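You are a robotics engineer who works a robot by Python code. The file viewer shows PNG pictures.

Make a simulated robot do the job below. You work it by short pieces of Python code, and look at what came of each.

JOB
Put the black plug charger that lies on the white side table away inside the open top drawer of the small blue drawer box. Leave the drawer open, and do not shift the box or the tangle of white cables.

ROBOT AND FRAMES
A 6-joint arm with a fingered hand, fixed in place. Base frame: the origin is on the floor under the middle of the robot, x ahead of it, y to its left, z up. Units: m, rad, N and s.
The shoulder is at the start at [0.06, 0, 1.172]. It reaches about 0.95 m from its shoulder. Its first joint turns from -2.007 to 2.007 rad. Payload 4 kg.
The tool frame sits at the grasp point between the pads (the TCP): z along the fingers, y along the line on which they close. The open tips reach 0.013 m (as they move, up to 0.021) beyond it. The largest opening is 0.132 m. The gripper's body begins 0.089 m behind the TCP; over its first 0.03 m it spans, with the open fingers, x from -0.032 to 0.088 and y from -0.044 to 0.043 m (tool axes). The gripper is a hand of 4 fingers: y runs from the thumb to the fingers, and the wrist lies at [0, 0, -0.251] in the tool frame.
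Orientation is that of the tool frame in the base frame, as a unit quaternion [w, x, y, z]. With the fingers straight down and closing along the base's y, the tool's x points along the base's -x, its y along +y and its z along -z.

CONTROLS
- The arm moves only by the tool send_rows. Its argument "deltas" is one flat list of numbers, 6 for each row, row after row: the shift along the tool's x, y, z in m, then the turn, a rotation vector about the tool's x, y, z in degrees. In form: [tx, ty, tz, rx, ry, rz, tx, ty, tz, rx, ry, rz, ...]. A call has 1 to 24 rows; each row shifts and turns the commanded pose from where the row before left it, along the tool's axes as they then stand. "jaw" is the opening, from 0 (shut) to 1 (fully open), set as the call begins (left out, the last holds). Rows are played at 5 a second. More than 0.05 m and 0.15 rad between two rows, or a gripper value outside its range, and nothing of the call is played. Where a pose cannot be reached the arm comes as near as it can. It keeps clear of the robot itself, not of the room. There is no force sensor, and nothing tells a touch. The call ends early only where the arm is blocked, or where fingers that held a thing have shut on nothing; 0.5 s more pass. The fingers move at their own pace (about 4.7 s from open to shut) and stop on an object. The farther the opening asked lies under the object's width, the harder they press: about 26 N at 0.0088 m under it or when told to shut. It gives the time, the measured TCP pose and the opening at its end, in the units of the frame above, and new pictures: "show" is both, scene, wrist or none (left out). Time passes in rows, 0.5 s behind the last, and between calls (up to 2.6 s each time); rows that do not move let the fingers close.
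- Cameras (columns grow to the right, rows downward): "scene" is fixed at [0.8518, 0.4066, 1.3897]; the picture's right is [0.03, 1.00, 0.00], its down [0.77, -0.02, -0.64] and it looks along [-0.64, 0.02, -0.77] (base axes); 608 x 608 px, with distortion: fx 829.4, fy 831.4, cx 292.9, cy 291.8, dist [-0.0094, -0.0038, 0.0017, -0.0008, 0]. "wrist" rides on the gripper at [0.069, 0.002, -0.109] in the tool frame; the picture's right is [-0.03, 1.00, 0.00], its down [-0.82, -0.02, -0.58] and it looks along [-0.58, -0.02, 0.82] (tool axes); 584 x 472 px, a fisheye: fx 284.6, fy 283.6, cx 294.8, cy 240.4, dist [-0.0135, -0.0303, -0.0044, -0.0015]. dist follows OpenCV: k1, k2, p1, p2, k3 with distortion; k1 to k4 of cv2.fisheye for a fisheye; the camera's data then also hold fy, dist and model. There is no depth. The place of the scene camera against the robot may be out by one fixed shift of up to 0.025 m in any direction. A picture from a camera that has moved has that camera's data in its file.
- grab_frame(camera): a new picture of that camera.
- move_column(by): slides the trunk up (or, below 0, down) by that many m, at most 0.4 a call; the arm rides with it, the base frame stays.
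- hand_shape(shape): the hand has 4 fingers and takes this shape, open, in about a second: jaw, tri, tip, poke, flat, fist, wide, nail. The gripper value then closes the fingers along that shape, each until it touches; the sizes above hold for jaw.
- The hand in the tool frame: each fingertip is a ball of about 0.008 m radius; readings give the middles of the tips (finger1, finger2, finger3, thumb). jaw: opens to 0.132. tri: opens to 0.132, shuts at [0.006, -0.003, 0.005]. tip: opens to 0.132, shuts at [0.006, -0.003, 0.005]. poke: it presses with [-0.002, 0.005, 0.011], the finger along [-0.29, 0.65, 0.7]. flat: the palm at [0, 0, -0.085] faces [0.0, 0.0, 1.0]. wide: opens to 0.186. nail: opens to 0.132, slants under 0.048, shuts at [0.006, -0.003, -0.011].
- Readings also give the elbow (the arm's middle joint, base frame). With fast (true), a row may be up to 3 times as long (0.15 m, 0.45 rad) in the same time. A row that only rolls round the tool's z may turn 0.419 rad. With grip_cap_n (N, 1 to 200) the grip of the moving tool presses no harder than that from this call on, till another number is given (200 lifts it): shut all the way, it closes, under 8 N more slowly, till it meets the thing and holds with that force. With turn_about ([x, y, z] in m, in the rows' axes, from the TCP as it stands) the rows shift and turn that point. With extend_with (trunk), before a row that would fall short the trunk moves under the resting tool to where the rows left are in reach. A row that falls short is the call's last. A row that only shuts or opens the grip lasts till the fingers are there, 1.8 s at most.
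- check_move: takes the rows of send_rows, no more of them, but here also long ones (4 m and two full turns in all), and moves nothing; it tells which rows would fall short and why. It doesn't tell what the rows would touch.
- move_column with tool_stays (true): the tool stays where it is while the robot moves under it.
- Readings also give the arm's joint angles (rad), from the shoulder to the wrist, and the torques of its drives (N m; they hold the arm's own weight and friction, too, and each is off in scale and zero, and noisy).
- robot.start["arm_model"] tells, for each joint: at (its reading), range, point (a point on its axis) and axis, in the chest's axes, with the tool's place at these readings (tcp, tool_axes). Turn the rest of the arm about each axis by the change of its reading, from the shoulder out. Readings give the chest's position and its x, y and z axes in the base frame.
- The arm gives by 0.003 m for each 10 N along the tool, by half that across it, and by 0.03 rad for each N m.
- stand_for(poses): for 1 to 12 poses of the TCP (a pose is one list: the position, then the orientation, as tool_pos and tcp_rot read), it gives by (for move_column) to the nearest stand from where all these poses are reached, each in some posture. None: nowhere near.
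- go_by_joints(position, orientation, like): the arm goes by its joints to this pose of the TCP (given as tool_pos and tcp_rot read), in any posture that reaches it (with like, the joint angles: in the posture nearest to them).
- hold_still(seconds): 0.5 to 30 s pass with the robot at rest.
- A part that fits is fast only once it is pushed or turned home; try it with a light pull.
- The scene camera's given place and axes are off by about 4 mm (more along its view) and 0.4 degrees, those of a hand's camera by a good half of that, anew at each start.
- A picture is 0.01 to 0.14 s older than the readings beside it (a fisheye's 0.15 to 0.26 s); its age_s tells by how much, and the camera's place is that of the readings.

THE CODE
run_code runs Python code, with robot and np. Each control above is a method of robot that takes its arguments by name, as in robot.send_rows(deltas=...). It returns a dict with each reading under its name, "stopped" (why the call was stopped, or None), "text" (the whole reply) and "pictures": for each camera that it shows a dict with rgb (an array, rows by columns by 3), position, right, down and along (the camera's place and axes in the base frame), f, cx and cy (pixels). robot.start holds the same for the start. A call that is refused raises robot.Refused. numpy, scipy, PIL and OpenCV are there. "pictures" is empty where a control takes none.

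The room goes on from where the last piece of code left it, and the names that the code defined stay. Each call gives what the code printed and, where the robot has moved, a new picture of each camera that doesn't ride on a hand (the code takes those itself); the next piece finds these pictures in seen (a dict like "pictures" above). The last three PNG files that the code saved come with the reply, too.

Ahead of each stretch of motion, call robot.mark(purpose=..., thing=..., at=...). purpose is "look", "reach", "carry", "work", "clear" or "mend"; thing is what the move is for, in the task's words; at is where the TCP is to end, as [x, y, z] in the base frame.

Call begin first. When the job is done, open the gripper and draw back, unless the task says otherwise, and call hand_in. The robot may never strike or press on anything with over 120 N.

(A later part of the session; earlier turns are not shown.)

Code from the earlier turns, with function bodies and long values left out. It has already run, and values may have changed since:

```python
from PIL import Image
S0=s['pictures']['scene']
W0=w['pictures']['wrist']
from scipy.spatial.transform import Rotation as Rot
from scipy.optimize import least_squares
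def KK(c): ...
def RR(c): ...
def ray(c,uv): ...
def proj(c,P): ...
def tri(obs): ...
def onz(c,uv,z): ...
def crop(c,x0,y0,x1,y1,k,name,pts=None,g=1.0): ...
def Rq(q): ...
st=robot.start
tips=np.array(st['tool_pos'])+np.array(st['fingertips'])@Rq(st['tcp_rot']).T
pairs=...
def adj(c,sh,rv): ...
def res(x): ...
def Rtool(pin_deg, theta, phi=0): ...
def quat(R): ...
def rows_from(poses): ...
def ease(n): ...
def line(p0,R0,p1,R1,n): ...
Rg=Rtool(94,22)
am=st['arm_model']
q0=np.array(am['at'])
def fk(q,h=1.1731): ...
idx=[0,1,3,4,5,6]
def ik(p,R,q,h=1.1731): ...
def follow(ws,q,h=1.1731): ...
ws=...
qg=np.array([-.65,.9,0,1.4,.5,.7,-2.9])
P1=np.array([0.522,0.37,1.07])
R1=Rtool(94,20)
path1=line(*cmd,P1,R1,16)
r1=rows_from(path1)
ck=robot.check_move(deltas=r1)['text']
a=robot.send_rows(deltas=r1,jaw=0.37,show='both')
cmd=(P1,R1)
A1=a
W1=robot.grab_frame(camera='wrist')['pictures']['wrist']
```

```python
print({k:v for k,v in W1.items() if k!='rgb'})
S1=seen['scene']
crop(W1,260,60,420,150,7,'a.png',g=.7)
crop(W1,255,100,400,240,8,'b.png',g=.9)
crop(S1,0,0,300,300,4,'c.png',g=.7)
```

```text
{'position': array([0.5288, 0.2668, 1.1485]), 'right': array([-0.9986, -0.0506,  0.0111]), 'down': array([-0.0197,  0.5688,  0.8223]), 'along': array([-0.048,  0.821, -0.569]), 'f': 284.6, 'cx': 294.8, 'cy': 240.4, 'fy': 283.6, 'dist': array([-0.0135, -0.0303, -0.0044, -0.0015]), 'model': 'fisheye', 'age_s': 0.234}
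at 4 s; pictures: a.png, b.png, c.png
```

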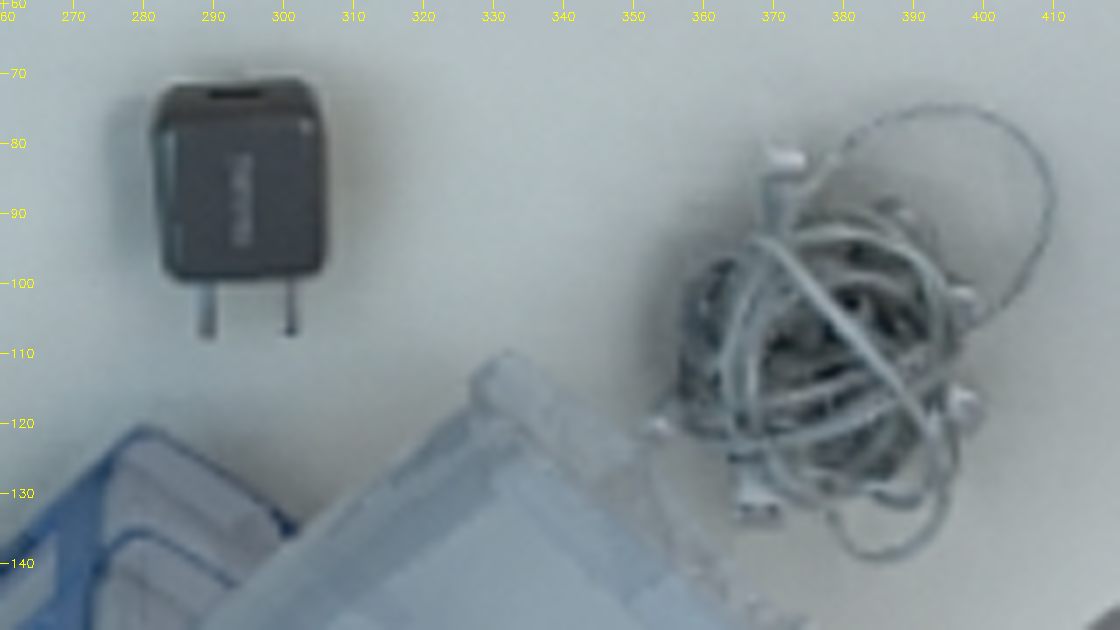

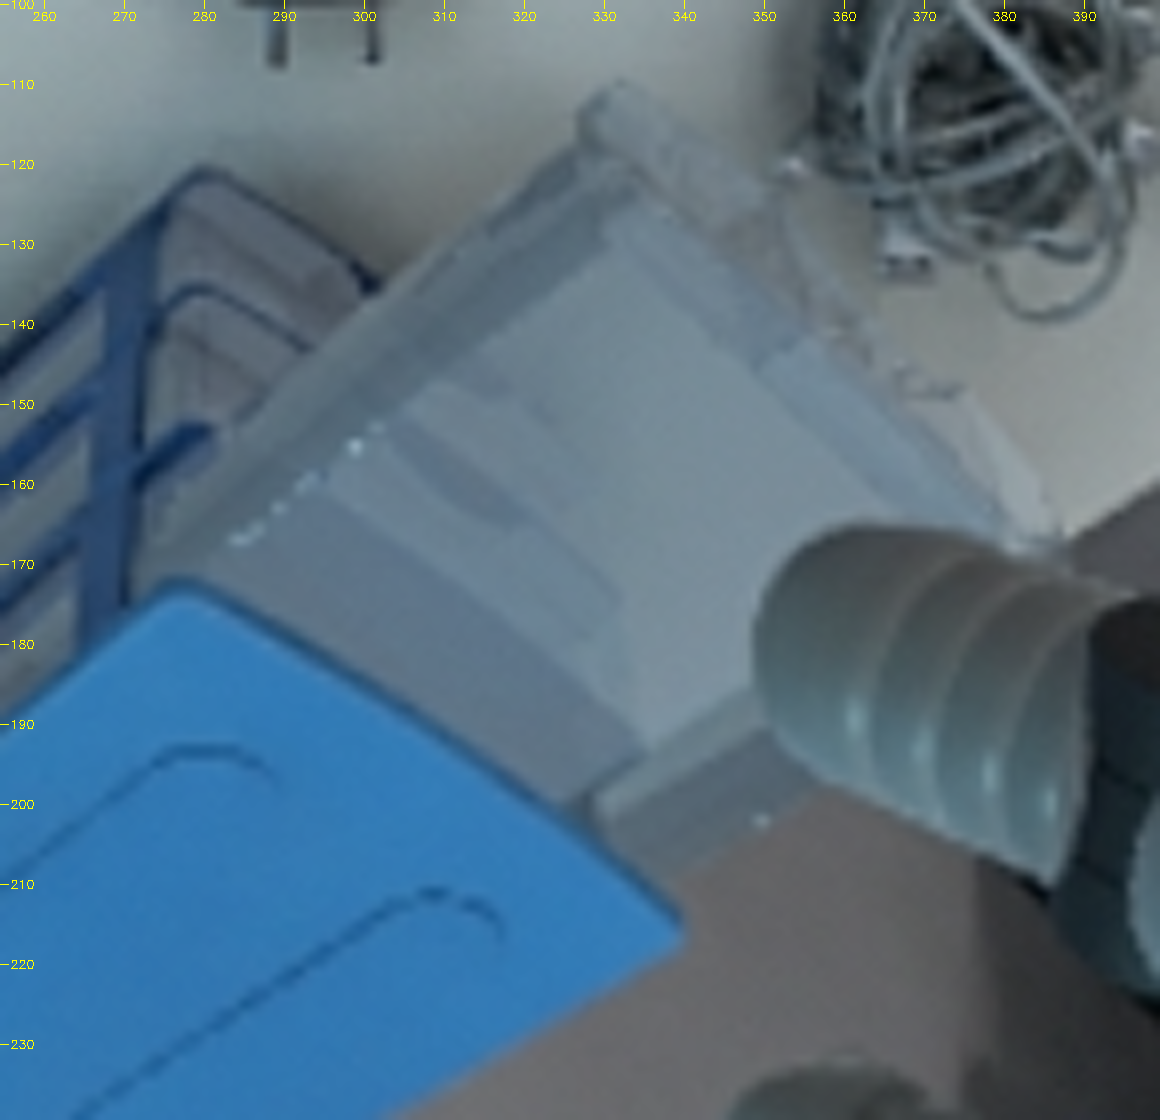

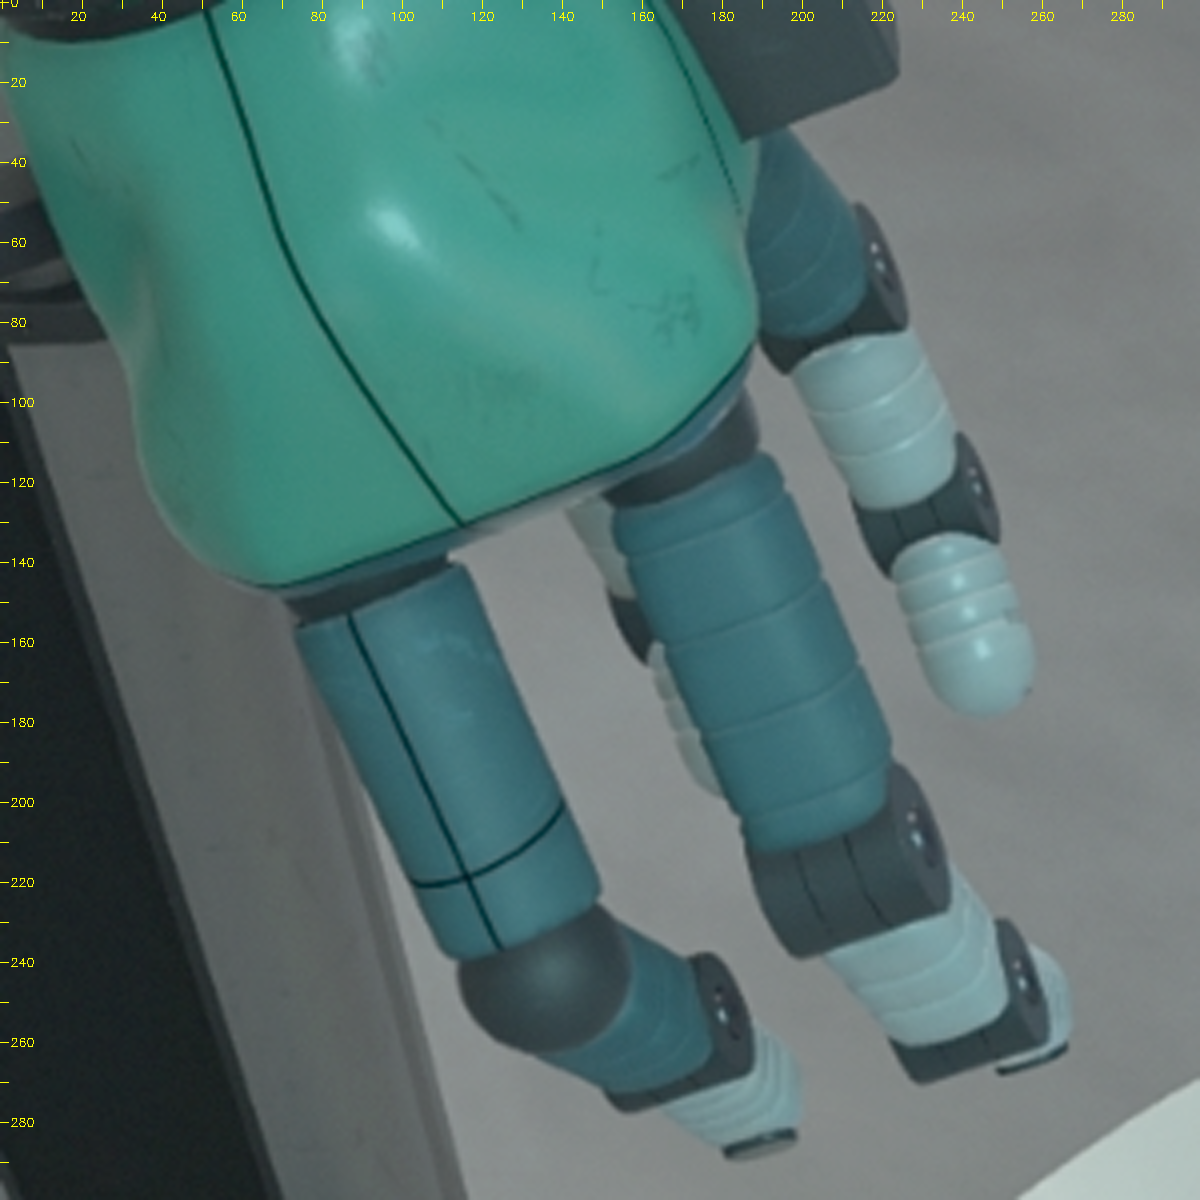

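```python
def tipsof(a): return np.array(a['tool_pos'])+np.array(a['fingertips'])@Rq(a['tcp_rot']).T
obs={k:{'S':a,'W0':b} for k,(a,b) in pairs.items()}
obs['label']['W1']=(294,88.3);obs['pin1']['W1']=(301,107.2);obs['light']['W1']=(372,82.5);obs['usb']['W1']=(367.7,132.3);obs['small']['W1']=(353.7,120.5)
del obs['pin1']['W0']
obs['pin2']={'S':(380.5,487),'W1':(289,107.8)}
obs['bluefar']['W1']=(339.5,216.5)
obs['bluenear']={'S':(438.5,419),'W1':(277,173.5)}
obs['dnear']['W1']=(331,128)
obs['foot']={'S':(418,510),'W1':(280,120.5)}
obs['platebot']={'S':(329,379),'W1':(332,109.8)}
wts={'dnear':.4,'dfar':.4,'bluefar':.6,'bluenear':.6,'foot':.5,'platebot':.5,'bolt1':.6,'bolt2':.6}
wc={'W0':(W0,Rq(st['tcp_rot'])),'W1':(W1,Rq(A1['tcp_rot']))}
stips=[(tips[1],(253,96.5)),(tips[2],(30.5,101)),(tips[3],(40,68.5)),(tipsof(A1)[1],(243.7,164.3))]
def cams(x):
    C={'S':adj(S0,x[:3],x[3:6])}
    for i,(k,(c,R)) in enumerate(wc.items()):
        e=x[12+6*i:18+6*i];C[k]=adj(c,R@x[6:9]+e[:3],R@x[9:12]+e[3:])
    return C
def res(x):
    C=cams(x);r=[]
    for k,ob in obs.items():
        P,_=tri([(C[n],uv) for n,uv in ob.items()])
        for n,uv in ob.items(): r+=list(wts.get(k,1)*(proj(C[n],P)[0]-uv)/.6)
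    for P,uv in stips: r+=list((proj(C['S'],P)[0]-uv)/1.5)
    e=x[12:].reshape(-1,6)
    return np.r_[r,x[:3]/.013,x[3:6]/.005,x[6:9]/.002,x[9:12]/.003,e[:,:3].ravel()/.0007,e[:,3:].ravel()/.0015]
def fit():
    global C,PT,X
    o=least_squares(res,np.zeros(12+6*len(wc)),x_scale=.01);X=o.x;print(o.x,o.cost);C=cams(o.x);PT={}
    for k,ob in obs.items():
        P,e=tri([(C[n],uv) for n,uv in ob.items()]);PT[k]=P;print(k,P,np.array(e).tolist())
    print([(proj(C['S'],P)[0]-uv).round(1).tolist() for P,uv in stips])
fit()
print(Rq(A1['tcp_rot']),R1)
```

```text
[-0.0132 -0.0009 -0.012  -0.0037  0.0012  0.0022  0.0002  0.0012 -0.0021
  0.0007 -0.0013  0.0022 -0.0003  0.0002  0.0002 -0.     -0.      0.0011
  0.0001  0.0002  0.0002  0.0003  0.0004 -0.0016] 19.832071905839054
label [0.5152 0.4428 0.758 ] [[0.2, 0.3], [0.8, 0.6], [0.7, -1.0]]
pin1 [0.5035 0.4821 0.7488] [[0.2, -0.2], [-0.1, -0.1]]
light [0.3956 0.4323 0.7381] [[-0.6, 0.8], [-0.5, -0.1], [0.2, 0.9]]
usb [0.3846 0.5285 0.7397] [[-0.0, 0.0], [-0.5, -0.2], [-0.1, 0.5]]
small [0.4131 0.5082 0.737 ] [[-0.1, -0.1], [-0.3, -0.2], [-0.2, 0.3]]
bluefar [0.4418 0.5966 0.8754] [[-1.2, -0.5], [0.9, -0.3], [-0.9, -0.5]]
dnear [0.473  0.449  0.8646] [[-2.0, 1.5], [-0.3, -0.6], [0.2, 1.9]]
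dfar [0.3885 0.5279 0.8675] [[0.1, -0.1], [-0.1, 0.0]]
bolt1 [0.1557 0.1471 0.0481] [[0.2, -0.0], [-0.1, 0.0]]
bolt2 [ 0.2055 -0.0631  0.0459] [[0.3, 0.0], [-0.1, 0.0]]
pin2 [0.5222 0.4835 0.7492] [[0.4, -0.5], [-0.2, -0.2]]
bluenear [0.5359 0.5127 0.876 ] [[-0.1, 0.1], [0.1, 0.1]]
foot [0.5366 0.5149 0.7366] [[1.1, -1.3], [-0.5, -0.7]]
platebot [0.4688 0.4407 0.8288] [[-0.2, 0.3], [0.1, 0.2]]
[[0.3, -1.0], [1.2, -2.1], [-0.4, -0.6], [0.3, 2.0]]
[[ 0.0683 -0.9973 -0.0279]
 [-0.9363 -0.0737  0.3433]
 [-0.3444  0.0027 -0.9388]] [[ 0.0655 -0.9976 -0.0239]
 [-0.9374 -0.0698  0.3412]
 [-0.342   0.     -0.9397]]
at 4 s; pictures: none, as the robot has not moved
```

```python
robot.mark(purpose='reach',thing='black plug charger',at=[0.515,0.442,0.751])
A2=robot.move_column(by=-0.26);print(A2['text'])
W2=robot.grab_frame(camera='wrist')['pictures']['wrist']
print({k:v for k,v in W2.items() if k!='rgb'})
Image.fromarray(W2['rgb']).resize((1168,944),Image.BICUBIC).save('w2.png')
```

```text
time_s: 7.2
tool_pos: [0.5239, 0.3701, 0.8118]
tcp_rot: [-0.118, 0.721, -0.671, -0.128]
width: 0.0495
shape: jaw
fingertips: [[0.0174, 0.0316, 0.0048], [-0.0187, 0.0324, 0.0048], [-0.0179, -0.032, 0.0045], [0.0181, -0.0326, 0.005]]
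joint angles: [-0.543, 0.702, 0.0, 1.471, 0.421, 0.85, -2.93]
joint torques: [0.86, -20.42, -0.75, -4.33, 0.47, -0.31, -0.08]
elbow: [0.3002, 0.145, 1.1854]
trunk travel left (down, up): [-0.619, 0.371]
chest position: [-0.0001, -0.0002, 0.9126]
chest axes: [[1.0, 0.0, 0.0001], [0.0, 1.0, 0.0], [-0.0001, 0.0, 1.0]]
{'position': array([0.5308, 0.2688, 0.8896]), 'right': array([-0.9988, -0.0478,  0.0098]), 'down': array([-0.0191,  0.5673,  0.8232]), 'along': array([-0.0449,  0.8221, -0.5676]), 'f': 284.6, 'cx': 294.8, 'cy': 240.4, 'fy': 283.6, 'dist': array([-0.0135, -0.0303, -0.0044, -0.0015]), 'model': 'fisheye', 'age_s': 0.245}
at 7 s; pictures: scene, w2.png
```

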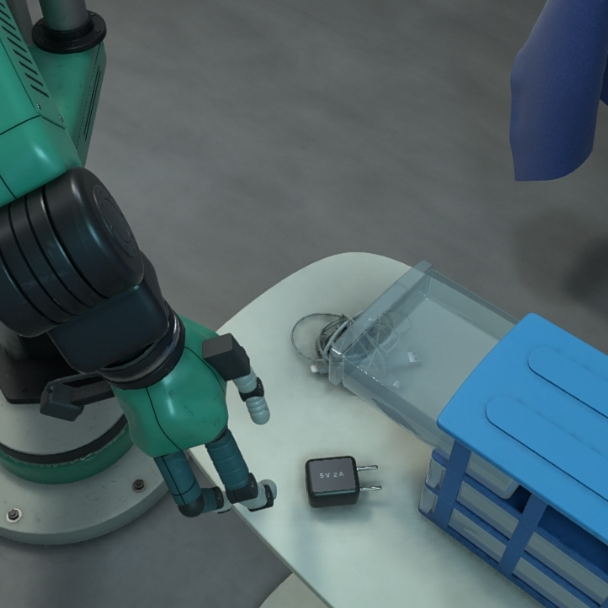

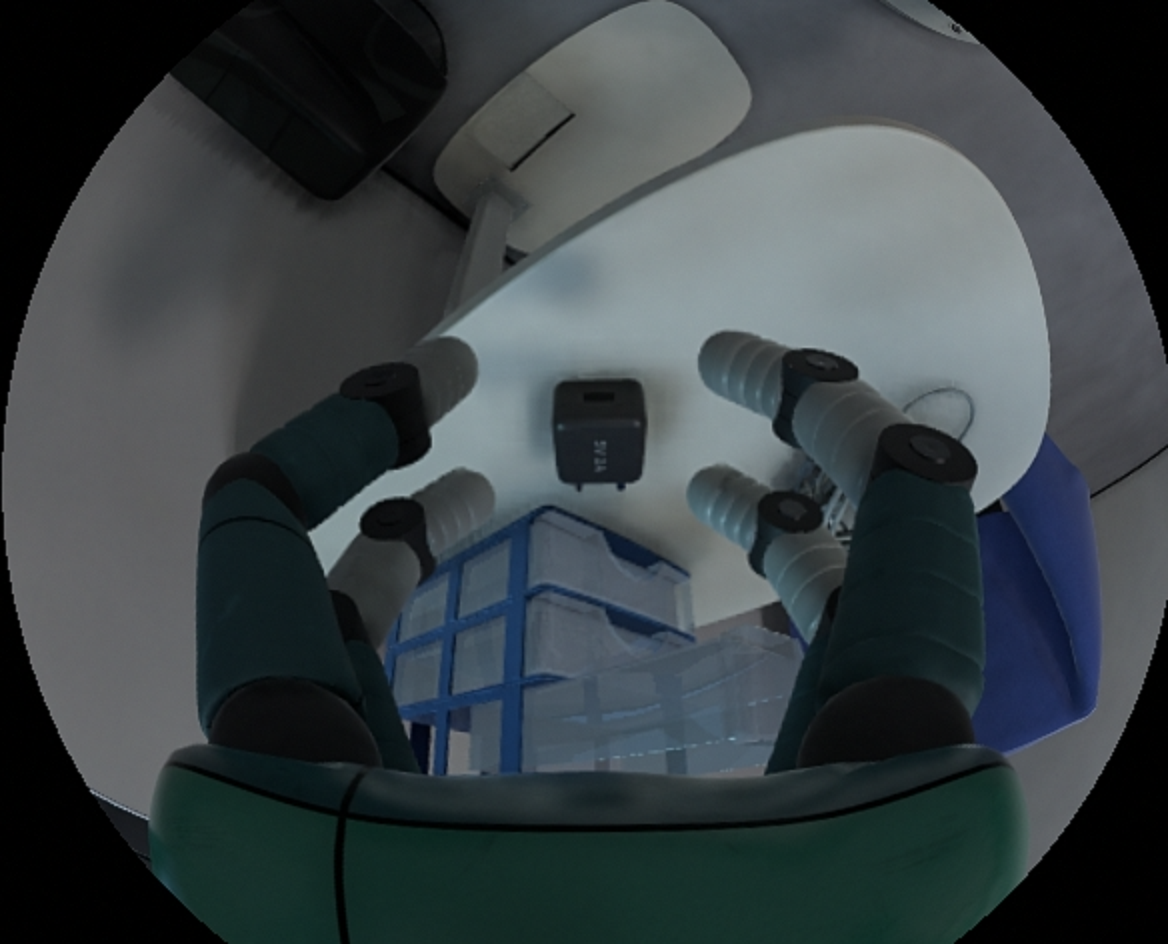

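```python
S2=seen['scene']
def avg(cam,n=6):
    ps=[robot.grab_frame(camera=cam)['pictures'][cam] for _ in range(n)]
    c=dict(ps[-1]);c['rgb']=np.mean([p['rgb'] for p in ps],axis=0).round().astype(np.uint8);return c
W2=avg('wrist');print(W2['position'])
crop(W2,260,180,340,265,12,'a.png',g=.55)
crop(W2,190,245,420,395,5,'b.png',g=.7)
crop(S2,90,290,400,530,4,'c.png',proj(C['S'],tipsof(A2)),g=.7)
```

```text
[0.5308 0.2688 0.8896]
at 7 s; pictures: a.png, b.png, c.png
```

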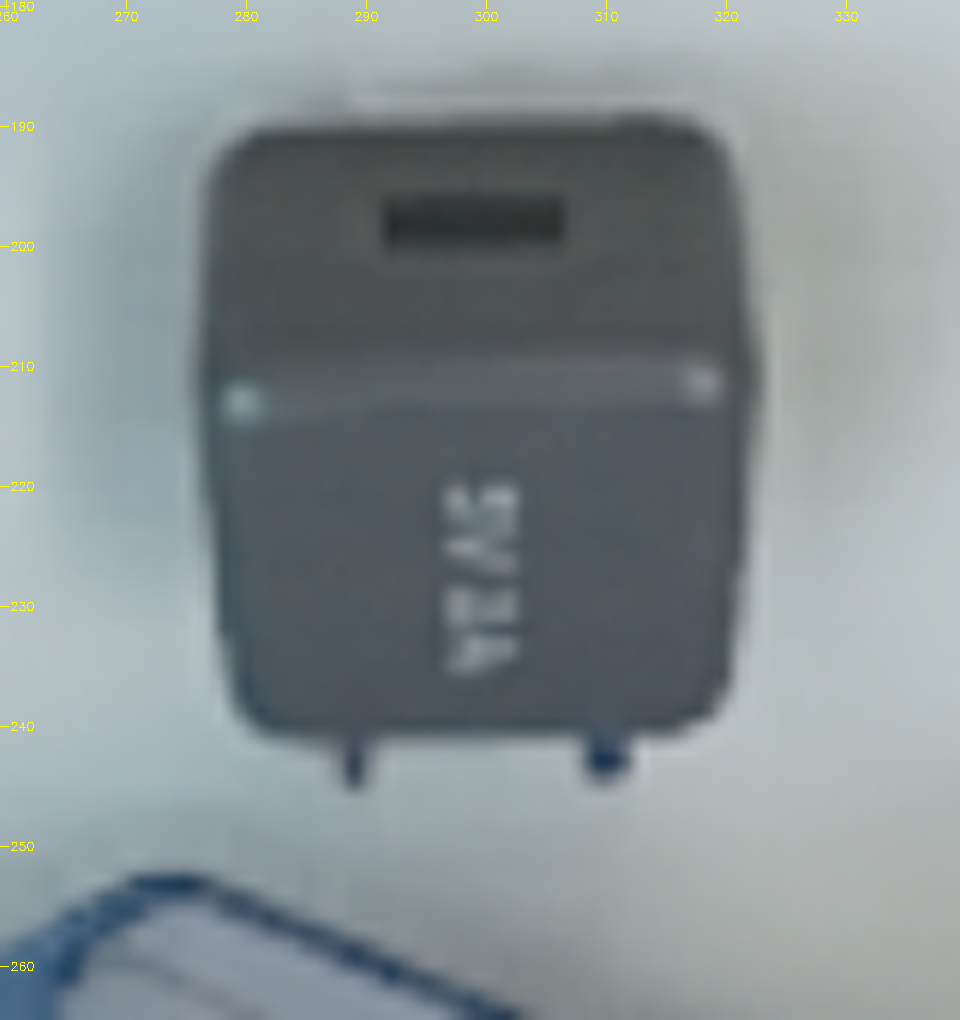

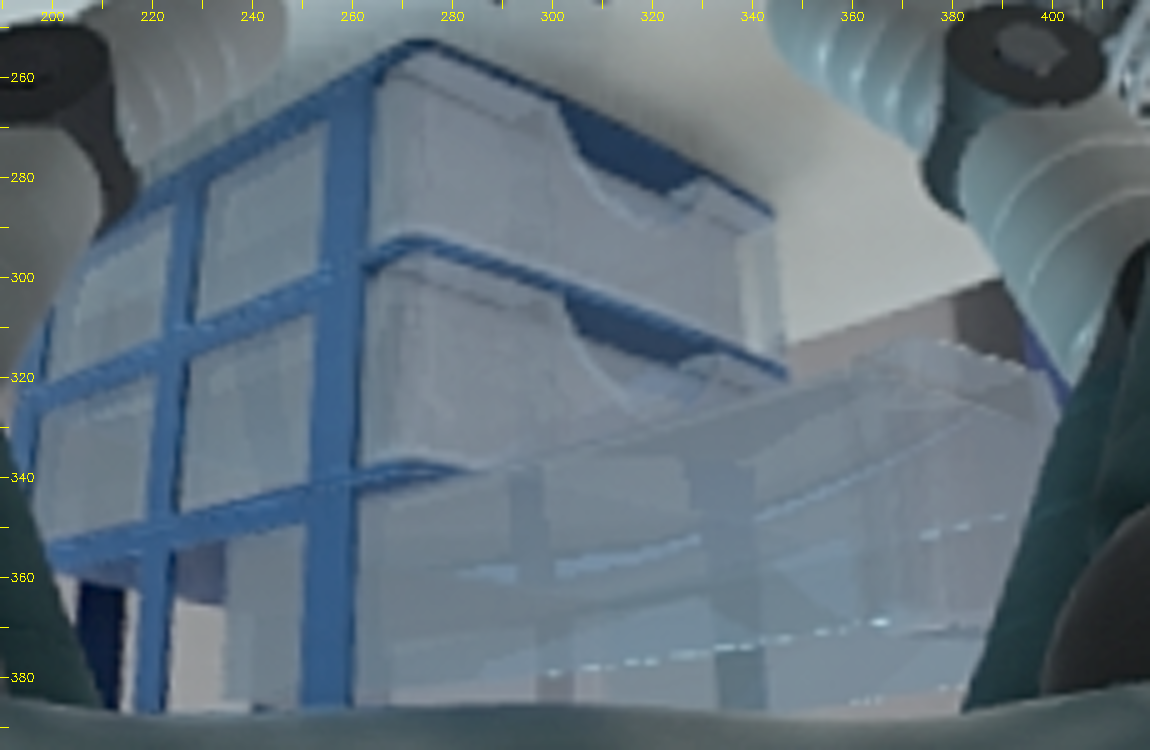

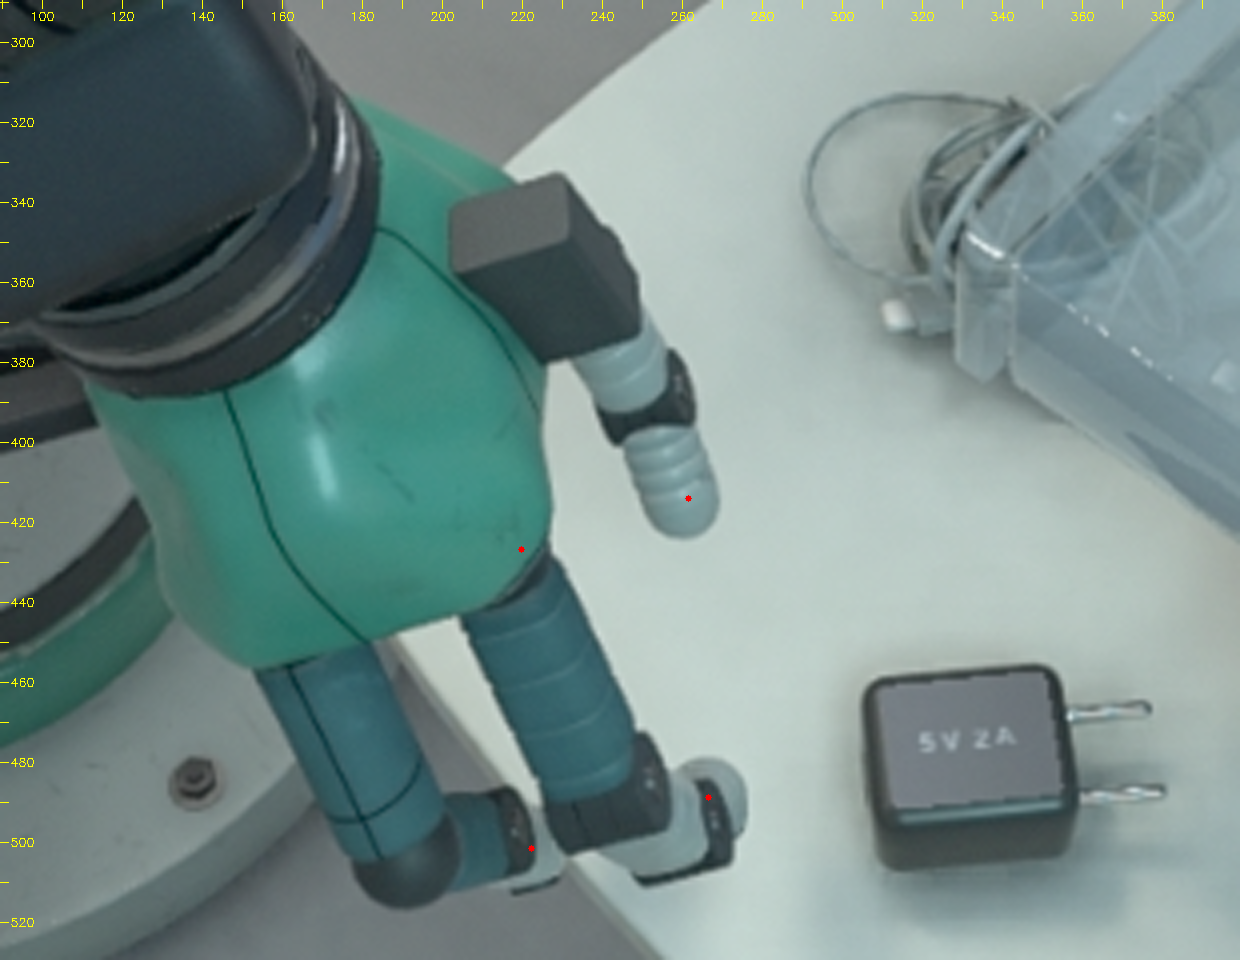

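```python
wc['W2']=(W2,Rq(A2['tcp_rot']))
obs['label']['W2']=(299.7,227.8);obs['pin1']['W2']=(310,243.2);obs['pin2']['W2']=(289,243.8);obs['foot']['W2']=(273.5,253);obs['dnear']['W2']=(366,369)
obs['dnear']['W1']=(331,130);obs['platebot']['W2']=(373,313)
obs['port']={'W1':(293,72.8),'W2':(299,197.9)}
obs['shelf']={'S':(432,453),'W1':(278.5,153),'W2':(272,338)};wts['shelf']=.5
stips+=[(tipsof(A2)[1],(259.7,414.3)),(tipsof(A2)[2],(266.5,488.7))]
fit()
zt=PT['label'][2]
top=np.array([onz(C['S'],p,zt) for p in [(308.5,461),(351,457.3),(355.7,488.3),(312.5,492.3)]]);print(top,top.mean(0))
# dark block on the hand, in the tool frame
def intool(c,a):
    R=Rq(a['tcp_rot']);c=dict(c);c['position']=R.T@(c['position']-a['tool_pos'])
    for k in('right','down','along'): c[k]=R.T@c[k]
    return c
T0,T1,T2=intool(C['S'],st),intool(C['S'],A1),intool(C['S'],A2);TW=intool(C['W2'],A2)
print('block',tri([(T1,(224,18)),(T2,(249.5,372))]),tri([(T1,(185,34.5)),(T2,(225,380))]))
print('pip f2',tri([(T1,(219.5,66)),(T2,(244.5,356))]),'dip f2',tri([(T1,(243.5,122)),(T2,(259.5,386))]))
print('pip f3',tri([(T1,(229.5,210)),(T2,(252,484))]),'dip f3',tri([(T1,(255.5,246)),(T2,(268.5,494))]))
def onx(c,uv,x):
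    d=ray(c,uv);return c['position']+d*(x-c['position'][0])/d[0]
print('wrist view pip,dip f1',onx(TW,(465,223),.028),onx(TW,(410,181),.0265),'thumb dip',onx(TW,(189.5,189.5),.027),'thumb pip',onx(TW,(126,250),.018))
```

```text
[-0.0128 -0.0007 -0.0113 -0.0032  0.0009  0.0023 -0.      0.0018 -0.0017
  0.0011 -0.0022  0.0017 -0.0003  0.0003  0.0003  0.0001 -0.0002  0.0012
  0.0003  0.0002 -0.      0.0001  0.0002 -0.0023 -0.0003  0.0001  0.
  0.0003  0.      0.0006] 25.041819768988837
label [0.5154 0.4432 0.7586] [[0.2, -0.1], [0.7, 0.6], [0.4, -0.7], [0.2, -0.5]]
pin1 [0.5032 0.4829 0.7471] [[0.4, 0.2], [-0.0, -0.3], [0.3, 0.4]]
light [0.3959 0.4326 0.7384] [[-0.6, 0.7], [-0.6, -0.2], [0.1, 1.0]]
usb [0.3849 0.5288 0.7399] [[-0.2, -0.0], [-0.5, -0.3], [-0.2, 0.6]]
small [0.4134 0.5086 0.7372] [[-0.2, -0.2], [-0.3, -0.3], [-0.3, 0.4]]
bluefar [0.4418 0.5971 0.8753] [[-1.4, -0.5], [0.9, -0.4], [-1.0, -0.3]]
dnear [0.4734 0.4498 0.8661] [[-1.4, 0.6], [0.2, 0.1], [-0.2, 1.0], [0.8, -0.8]]
dfar [0.3888 0.5283 0.8677] [[0.1, -0.1], [-0.1, 0.0]]
bolt1 [0.1574 0.1479 0.05  ] [[0.1, -0.0], [-0.1, 0.0]]
bolt2 [ 0.2073 -0.0619  0.0479] [[0.2, 0.0], [-0.1, 0.0]]
pin2 [0.5221 0.4843 0.7473] [[0.6, 0.1], [-0.2, -0.5], [0.5, 0.5]]
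bluenear [0.5357 0.5133 0.8754] [[-0.0, 0.1], [0.1, 0.1]]
foot [0.5371 0.515  0.7375] [[0.9, -1.6], [-0.9, -0.4], [0.4, -0.3]]
platebot [0.4688 0.4407 0.8297] [[-0.6, -0.6], [0.1, 0.4], [-0.9, -0.7]]
port [0.5176 0.4233 0.7462] [[0.4, -0.0], [-0.8, 0.0]]
shelf [0.5358 0.5154 0.8272] [[0.8, 0.2], [-0.4, -0.7], [1.0, 0.7]]
[[0.0, -0.9], [1.1, -2.0], [-0.5, -0.5], [-0.0, 2.2], [1.5, -0.5], [-0.3, -0.1]]
[[0.5027 0.4246 0.7586]
 [0.5001 0.4602 0.7586]
 [0.5283 0.4621 0.7586]
 [0.531  0.4268 0.7586]] [0.5155 0.4434 0.7586]
block (array([-0.0533, -0.007 , -0.1064]), [array([-2.5,  0.1]), array([ 1.6, -0.1])]) (array([-0.0354, -0.0072, -0.1059]), [array([-2.1,  0.1]), array([ 1.3, -0.2])])
pip f2 (array([-0.028 ,  0.0521, -0.0474]), [array([-0.8,  0. ]), array([ 0.6, -0.1])]) dip f2 (array([-0.0267,  0.0449, -0.0143]), [array([-1.3,  0. ]), array([ 0.9, -0.1])])
pip f3 (array([-0.0273, -0.0536, -0.047 ]), [array([-2.3,  0.1]), array([ 1.5, -0.2])]) dip f3 (array([-0.0265, -0.0462, -0.0132]), [array([-1.7,  0.1]), array([ 1.2, -0.1])])
wrist view pip,dip f1 [ 0.028   0.0532 -0.0454] [ 0.0265  0.0465 -0.0121] thumb dip [ 0.027  -0.038  -0.0169] thumb pip [ 0.018  -0.0568 -0.0423]
at 7 s; pictures: none, as the robot has not moved
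```

```python
Sc=C['S']
rim=[onz(Sc,p,.8665) for p in[(343.5,355.5),(431,269),(382,383.7),(519,320),(331,347),(423,259.5),(341,353),(431.5,264)]];print(np.array(rim))
print('near rim',[onz(C['W1'],p,.8665) for p in[(299,155),(284.5,167)]])
blue=np.array([onz(Sc,p,.875) for p in[(437.5,420),(455,392),(477,364),(500,339),(528,313),(540,314.5),(607,354),(607,538)]]);print(blue)
ang=np.radians(47.8);U=np.array([np.cos(ang),np.sin(ang),0]);V=np.array([-U[1],U[0],0]);O=(rim[0]+rim[1])/2*[1,1,0]
def D(P): P=np.atleast_2d(P)-O;return np.c_[P@U,P@V,P[:,2]]
print(O,'\n',D(rim),'\n',D(blue),'\n',D([PT['platebot'],PT['dnear'],PT['dfar'],PT['shelf'],PT['foot']]))
def boxpts(u,v,z,s=.002):
    g=np.stack(np.meshgrid(*[np.linspace(a,b,max(2,int((b-a)/s)+1)) for a,b in(u,v,z)]),-1).reshape(-1,3)
    return O+g[:,:1]*U+g[:,1:2]*V+g[:,2:]*[0,0,1]
OB={'front':boxpts((-.012,.002),(-.0595,.0595),(.827,.868)),'near':boxpts((0,.12),(-.058,-.055),(.828,.867)),'far':boxpts((0,.12),(.055,.058),(.828,.867)),'top':boxpts((.082,.16),(-.064,.064),(.868,.877))}
def sdseg(P,a,b,r):
    a=np.array(a);b=np.array(b);t=np.clip((P-a)@(b-a)/((b-a)@(b-a)),0,1);return np.linalg.norm(P-a-t[:,None]*(b-a),axis=1)-r
def sdbox(P,lo,hi,r=0):
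    lo=np.array(lo);hi=np.array(hi);q=np.abs(P-(lo+hi)/2)-((hi-lo)/2-r);return np.linalg.norm(np.maximum(q,0),axis=1)+np.minimum(q.max(1),0)-r
def hand_clear(p,R,w=.0495,ob=None):
    out={};d=(w-.0495)/2
    for n,Q in OB.items():
        if ob and n not in ob: continue
        P=(Q-p)@R;m={}
        m['palm']=sdbox(P,[-.034,-.045,-.14],[.034,.045,-.085],.006).min();m['block']=sdbox(P,[-.054,-.011,-.138],[-.03,.013,-.105]).min()
        m['cam']=sdbox(P,[.03,-.022,-.135],[.088,.022,-.095]).min()
        f=[]
        for sx in(1,-1):
            for sy in(1,-1):
                J=[(sx*.018,sy*y,z) for y,z in[(.032+d,.005),(.046+.75*d,-.013),(.053+.35*d,-.046),(.030,-.088)]]
                f+=[sdseg(P,J[i],J[i+1],r).min() for i,r in enumerate((.0085,.0105,.012))]
        m['fing']=min(f);k=min(m,key=m.get);out[n]=(k,round(float(m[k])*1000,1))
    return out
for yaw,th,ph in[(94,15,0),(94,17,0),(94,20,0),(94,22,0),(94,20,-3),(94,18,-3),(98,20,0),(100,18,0)]:
    R=Rtool(yaw,th,ph);p=np.array([.5155,.4425,.7505])-.005*R[:,2]
    print(yaw,th,ph,hand_clear(p,R,ob=('front','near')))
```

```text
[[0.4731 0.4509 0.8665]
 [0.3878 0.5285 0.8665]
 [0.4993 0.4777 0.8665]
 [0.4426 0.5905 0.8665]
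 [0.465  0.4418 0.8665]
 [0.3771 0.5232 0.8665]
 [0.4708 0.4491 0.8665]
 [0.3823 0.5296 0.8665]]
near rim [array([0.5086, 0.4886, 0.8665]), array([0.5263, 0.5094, 0.8665])]
[[0.5361 0.5126 0.875 ]
 [0.5133 0.5284 0.875 ]
 [0.4894 0.5482 0.875 ]
 [0.4669 0.5695 0.875 ]
 [0.4425 0.5958 0.875 ]
 [0.4442 0.6048 0.875 ]
 [0.4827 0.6468 0.875 ]
 [0.625  0.6088 0.875 ]]
[0.4305 0.4897 0.    ] 
 [[-0.0001 -0.0577  0.8665]
 [ 0.0001  0.0577  0.8665]
 [ 0.0373 -0.059   0.8665]
 [ 0.0828  0.0587  0.8665]
 [-0.0123 -0.0577  0.8665]
 [-0.011   0.062   0.8665]
 [-0.003  -0.0571  0.8665]
 [-0.0028  0.0625  0.8665]] 
 [[ 0.088  -0.0629  0.875 ]
 [ 0.0843 -0.0354  0.875 ]
 [ 0.0829 -0.0043  0.875 ]
 [ 0.0836  0.0266  0.875 ]
 [ 0.0867  0.0624  0.875 ]
 [ 0.0945  0.0672  0.875 ]
 [ 0.1515  0.0668  0.875 ]
 [ 0.2189 -0.0641  0.875 ]] 
 [[-0.0105 -0.0613  0.8297]
 [-0.0007 -0.0586  0.8661]
 [ 0.0006  0.0568  0.8677]
 [ 0.0898 -0.0608  0.8272]
 [ 0.0904 -0.062   0.7375]]
94 15 0 {'front': ('fing', -4.4), 'near': ('fing', 0.8)}
94 17 0 {'front': ('fing', -2.8), 'near': ('fing', 3.3)}
94 20 0 {'front': ('fing', -0.4), 'near': ('fing', 7.0)}
94 22 0 {'front': ('fing', 1.6), 'near': ('fing', 9.5)}
94 20 -3 {'front': ('fing', 0.3), 'near': ('fing', 6.2)}
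94 18 -3 {'front': ('fing', -1.2), 'near': ('fing', 3.9)}
98 20 0 {'front': ('fing', 2.1), 'near': ('fing', 9.8)}
100 18 0 {'front': ('fing', 1.4), 'near': ('fing', 8.8)}
at 7 s; pictures: none, as the robot has not moved
```

```python
def est(a,w=None):
    R=Rq(a['tcp_rot']);pf,Rf=fk(np.array(a['joint angles']),a['chest position'][2]);ps=[np.array(a['tool_pos']),pf]
    if w is not None: ps.append(w['position']-R@[.069,.002,-.109])
    print('tcp estimates',np.array(ps).tolist());return np.mean(ps,0),R
cur=est(A2,W2)
Rg=Rtool(96,21);Pg=np.array([.5157,.4415,.7510])-.005*Rg[:,2]
Pn=Pg+[0,-.010,.008]
r=rows_from(line(*cur,Pn,Rg,9))
ck=robot.check_move(deltas=r+rows_from([(Pn,Rg),(Pg,Rg)]))['text'];print(ck)
assert 'every row is in reach' in ck
robot.mark(purpose='reach',thing='black plug charger',at=Pg.round(4).tolist())
A3=robot.send_rows(deltas=r,jaw=0.335);print(A3['text'])
W3=avg('wrist');S3=avg('scene');cur=est(A3,W3);print(cur[0],Pn)
crop(S3,200,300,420,570,4,'a.png',g=.7)
crop(W3,160,140,440,395,4,'b.png',g=.65)
```

```text
tcp estimates [[0.5239, 0.3701, 0.8118], [0.5233366714921266, 0.3698243910896285, 0.810919272884187], [0.5253070822379272, 0.37085371305190973, 0.8108544127790162]]
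every row is in reach
fingertips at the last pose, as now bent (base frame): [[0.485, 0.421, 0.743], [0.482, 0.454, 0.756], [0.546, 0.461, 0.756], [0.549, 0.427, 0.743]]
time_s: 9.4
tool_pos: [0.5145, 0.4287, 0.7624]
tcp_rot: [-0.119, 0.73, -0.659, -0.133]
width: 0.0455
shape: jaw
fingertips: [[0.0189, 0.0297, 0.005], [-0.0182, 0.0296, 0.0051], [-0.0188, -0.0298, 0.0045], [0.0179, -0.0304, 0.0054]]
joint angles: [-0.632, 0.834, 0.0, 1.377, 0.442, 0.796, -2.902]
joint torques: [0.99, -22.43, -0.74, -4.65, 0.42, -0.21, -0.06]
elbow: [0.3112, 0.1868, 1.144]
joints allow a turn about the tool's z of: [5.934, 0.0]
trunk travel left (down, up): [-0.619, 0.371]
chest position: [-0.0001, -0.0001, 0.9127]
chest axes: [[1.0, 0.0, -0.0001], [0.0, 1.0, -0.0001], [0.0001, 0.0001, 1.0]]
tcp estimates [[0.5145, 0.4287, 0.7624], [0.5155057519912445, 0.42878814558650435, 0.7624277868061622], [0.5149480832927106, 0.430451906797687, 0.7618909340150606]]
[0.515  0.4293 0.7622] [0.5159 0.4297 0.7637]
at 9 s; pictures: scene, a.png, b.png
```

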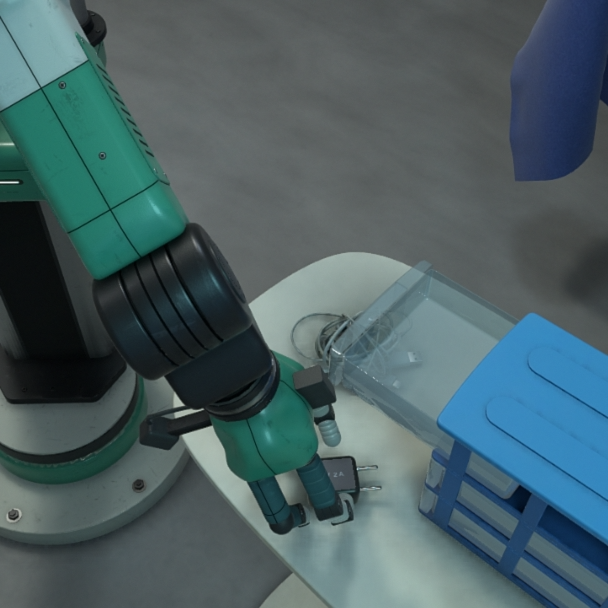

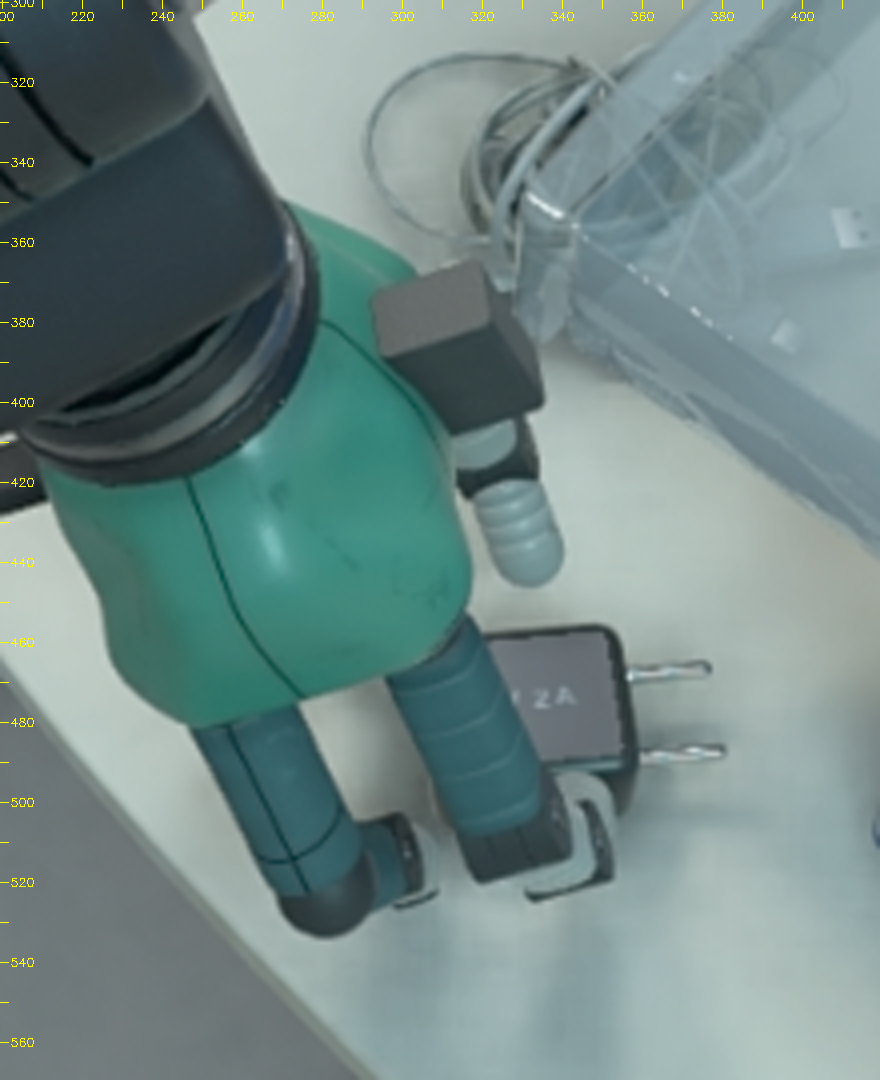

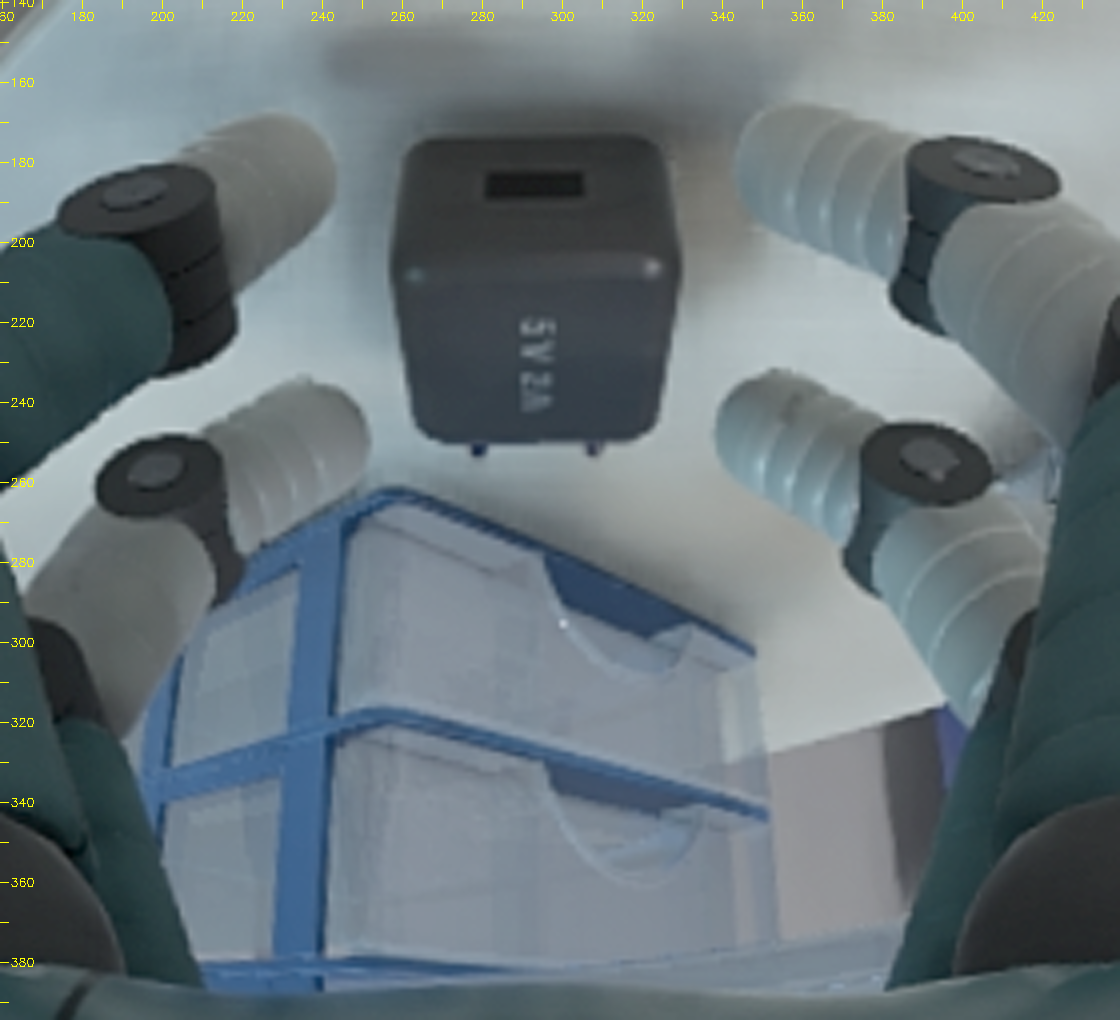

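```python
wc['W3']=(W3,Rq(A3['tcp_rot']))
obs['label']['W3']=(293.7,231.2);obs['port']['W3']=(293,185.8);obs['pin1']['W3']=(307.8,252);obs['pin2']['W3']=(279,252.3);obs['foot']['W3']=(258.5,262);obs['shelf']['W3']=(254,380.5)
stips+=[(cur[0]+cur[1]@np.array(A3['fingertips'][1]),(331.3,437))]
fit()
T3=intool(W3,{'tcp_rot':A3['tcp_rot'],'tool_pos':W3['position']-cur[1]@[.069,.002,-.109]})
nom=np.array([[.018,.0298,.005],[-.018,.0298,.005],[-.018,-.0298,.005],[.018,-.0298,.005]])
print(proj(T3,nom),proj(adj(T3,X[6:9],X[9:12]),nom))
print('tip2',tri([(C['S'],(331.3,437)),(C['W3'],(353.5,247))]),'tip3',tri([(C['S'],(343.5,501.5)),(C['W3'],(236.5,249.5))]))
print(cur[0]+nom@cur[1].T)
```

```text
[-0.0121 -0.001  -0.011  -0.0027  0.0012  0.0019  0.0008  0.0009 -0.0018
 -0.0008 -0.0017  0.0011 -0.0005  0.0002  0.0002 -0.0002  0.0003  0.0014
 -0.0001  0.0004 -0.      0.0004  0.0011 -0.0021 -0.0013  0.0001 -0.0005
 -0.0005  0.0007  0.0014  0.0015 -0.      0.0007  0.0007 -0.0008 -0.0008] 33.61551340020295
label [0.5148 0.4434 0.757 ] [[0.1, -0.2], [0.7, 0.6], [0.4, -0.6], [0.1, -0.4], [-0.0, -0.3]]
pin1 [0.5024 0.4833 0.7449] [[0.4, 0.3], [-0.0, -0.3], [0.2, 0.2], [0.1, 0.3]]
light [0.3948 0.4328 0.7366] [[-0.7, 0.7], [-0.6, -0.3], [0.0, 1.0]]
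usb [0.3836 0.5294 0.7381] [[-0.2, -0.1], [-0.6, -0.4], [-0.4, 0.6]]
small [0.4123 0.5091 0.7354] [[-0.3, -0.2], [-0.4, -0.3], [-0.4, 0.5]]
bluefar [0.441  0.5979 0.8742] [[-1.4, -0.6], [0.8, -0.5], [-1.0, -0.2]]
dnear [0.4728 0.45   0.865 ] [[-1.5, 0.5], [0.2, 0.1], [-0.2, 1.1], [0.7, -0.9]]
dfar [0.3878 0.5288 0.8665] [[0.1, -0.1], [-0.1, 0.0]]
bolt1 [0.1549 0.1477 0.0453] [[0.2, -0.0], [-0.1, 0.0]]
bolt2 [ 0.2052 -0.0627  0.0438] [[0.3, 0.0], [-0.1, 0.0]]
pin2 [0.5213 0.4848 0.7451] [[0.6, 0.2], [-0.1, -0.5], [0.6, 0.3], [-0.3, 0.4]]
bluenear [0.5352 0.5137 0.8742] [[-0.1, 0.2], [0.1, 0.1]]
foot [0.5363 0.5157 0.7352] [[0.9, -1.6], [-0.8, -0.4], [0.5, -0.5], [-0.4, 0.2]]
platebot [0.4681 0.4409 0.8284] [[-0.7, -0.6], [0.2, 0.5], [-1.1, -0.8]]
port [0.5168 0.4233 0.7446] [[0.5, -0.0], [-0.6, 0.2], [-0.6, -0.3]]
shelf [0.5353 0.5162 0.8251] [[1.1, 0.8], [-0.4, -0.8], [1.0, -0.1], [0.5, 1.4]]
[[-0.1, -0.8], [1.3, -2.0], [-0.4, -0.4], [-0.0, 2.1], [1.3, -0.7], [-0.5, -0.4], [0.5, -0.2]]
[[359.9551 184.2063]
 [353.1962 248.8907]
 [236.667  251.2721]
 [226.0456 187.3863]] [[357.0882 183.5143]
 [350.8553 247.4353]
 [235.8323 249.9326]
 [225.1905 186.9383]]
tip2 (array([0.4842, 0.4446, 0.7649]), [array([ 0. , -0.2]), array([-0.2, -0.1])]) tip3 (array([0.5434, 0.451 , 0.765 ]), [array([-0.2,  0.6]), array([0.7, 0.6])])
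[[0.4869 0.4112 0.7513]
 [0.4834 0.4448 0.7639]
 [0.5427 0.4509 0.7638]
 [0.5462 0.4173 0.7512]]
at 9 s; pictures: none, as the robot has not moved
```

```python
Pg=cur[0]+[.0005,.0105,-.009];Rc=cur[1]
robot.mark(purpose='reach',thing='black plug charger',at=Pg.round(4).tolist())
a=robot.send_rows(deltas=rows_from(line(cur[0],Rc,Pg,Rc,3)));print(a['tool_pos'],a['joint torques'],a['stopped'])
A4=robot.send_rows(deltas=[0.]*12,jaw=0.0,grip_cap_n=12);print(A4['text'])
W4=avg('wrist');S4=avg('scene');cur=est(A4,W4);print(cur[0],Pg)
crop(S4,200,300,420,570,4,'a.png',g=.7)
crop(W4,160,140,440,395,4,'b.png',g=.65)
```

```text
[0.5166, 0.4391, 0.7538] [0.4, -21.44, -0.69, -4.12, 0.25, -0.22, 0.02] None
time_s: 12.1
tool_pos: [0.5167, 0.4386, 0.7533]
tcp_rot: [-0.124, 0.73, -0.658, -0.135]
width: 0.0303
shape: jaw
fingertips: [[0.0182, 0.0236, 0.0047], [-0.0185, 0.023, 0.0047], [-0.018, -0.0223, 0.0031], [0.019, -0.0198, 0.0037]]
joint angles: [-0.646, 0.859, 0.0, 1.356, 0.45, 0.778, -2.899]
joint torques: [0.84, -21.58, -0.71, -3.68, 0.29, -0.51, -0.09]
elbow: [0.313, 0.1928, 1.1388]
joints allow a turn about the tool's z of: [5.76, 0.0]
trunk travel left (down, up): [-0.619, 0.371]
chest position: [-0.0003, -0.0003, 0.9127]
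chest axes: [[1.0, 0.0, 0.0002], [0.0, 1.0, 0.0002], [-0.0002, -0.0002, 1.0]]
tcp estimates [[0.5167, 0.4386, 0.7533], [0.5166068075935164, 0.4403948031155965, 0.7541585873537593], [0.5157879725653225, 0.4404359547357837, 0.7533086056039981]]
[0.5164 0.4398 0.7536] [0.5155 0.4398 0.7532]
at 12 s; pictures: scene, a.png, b.png
```

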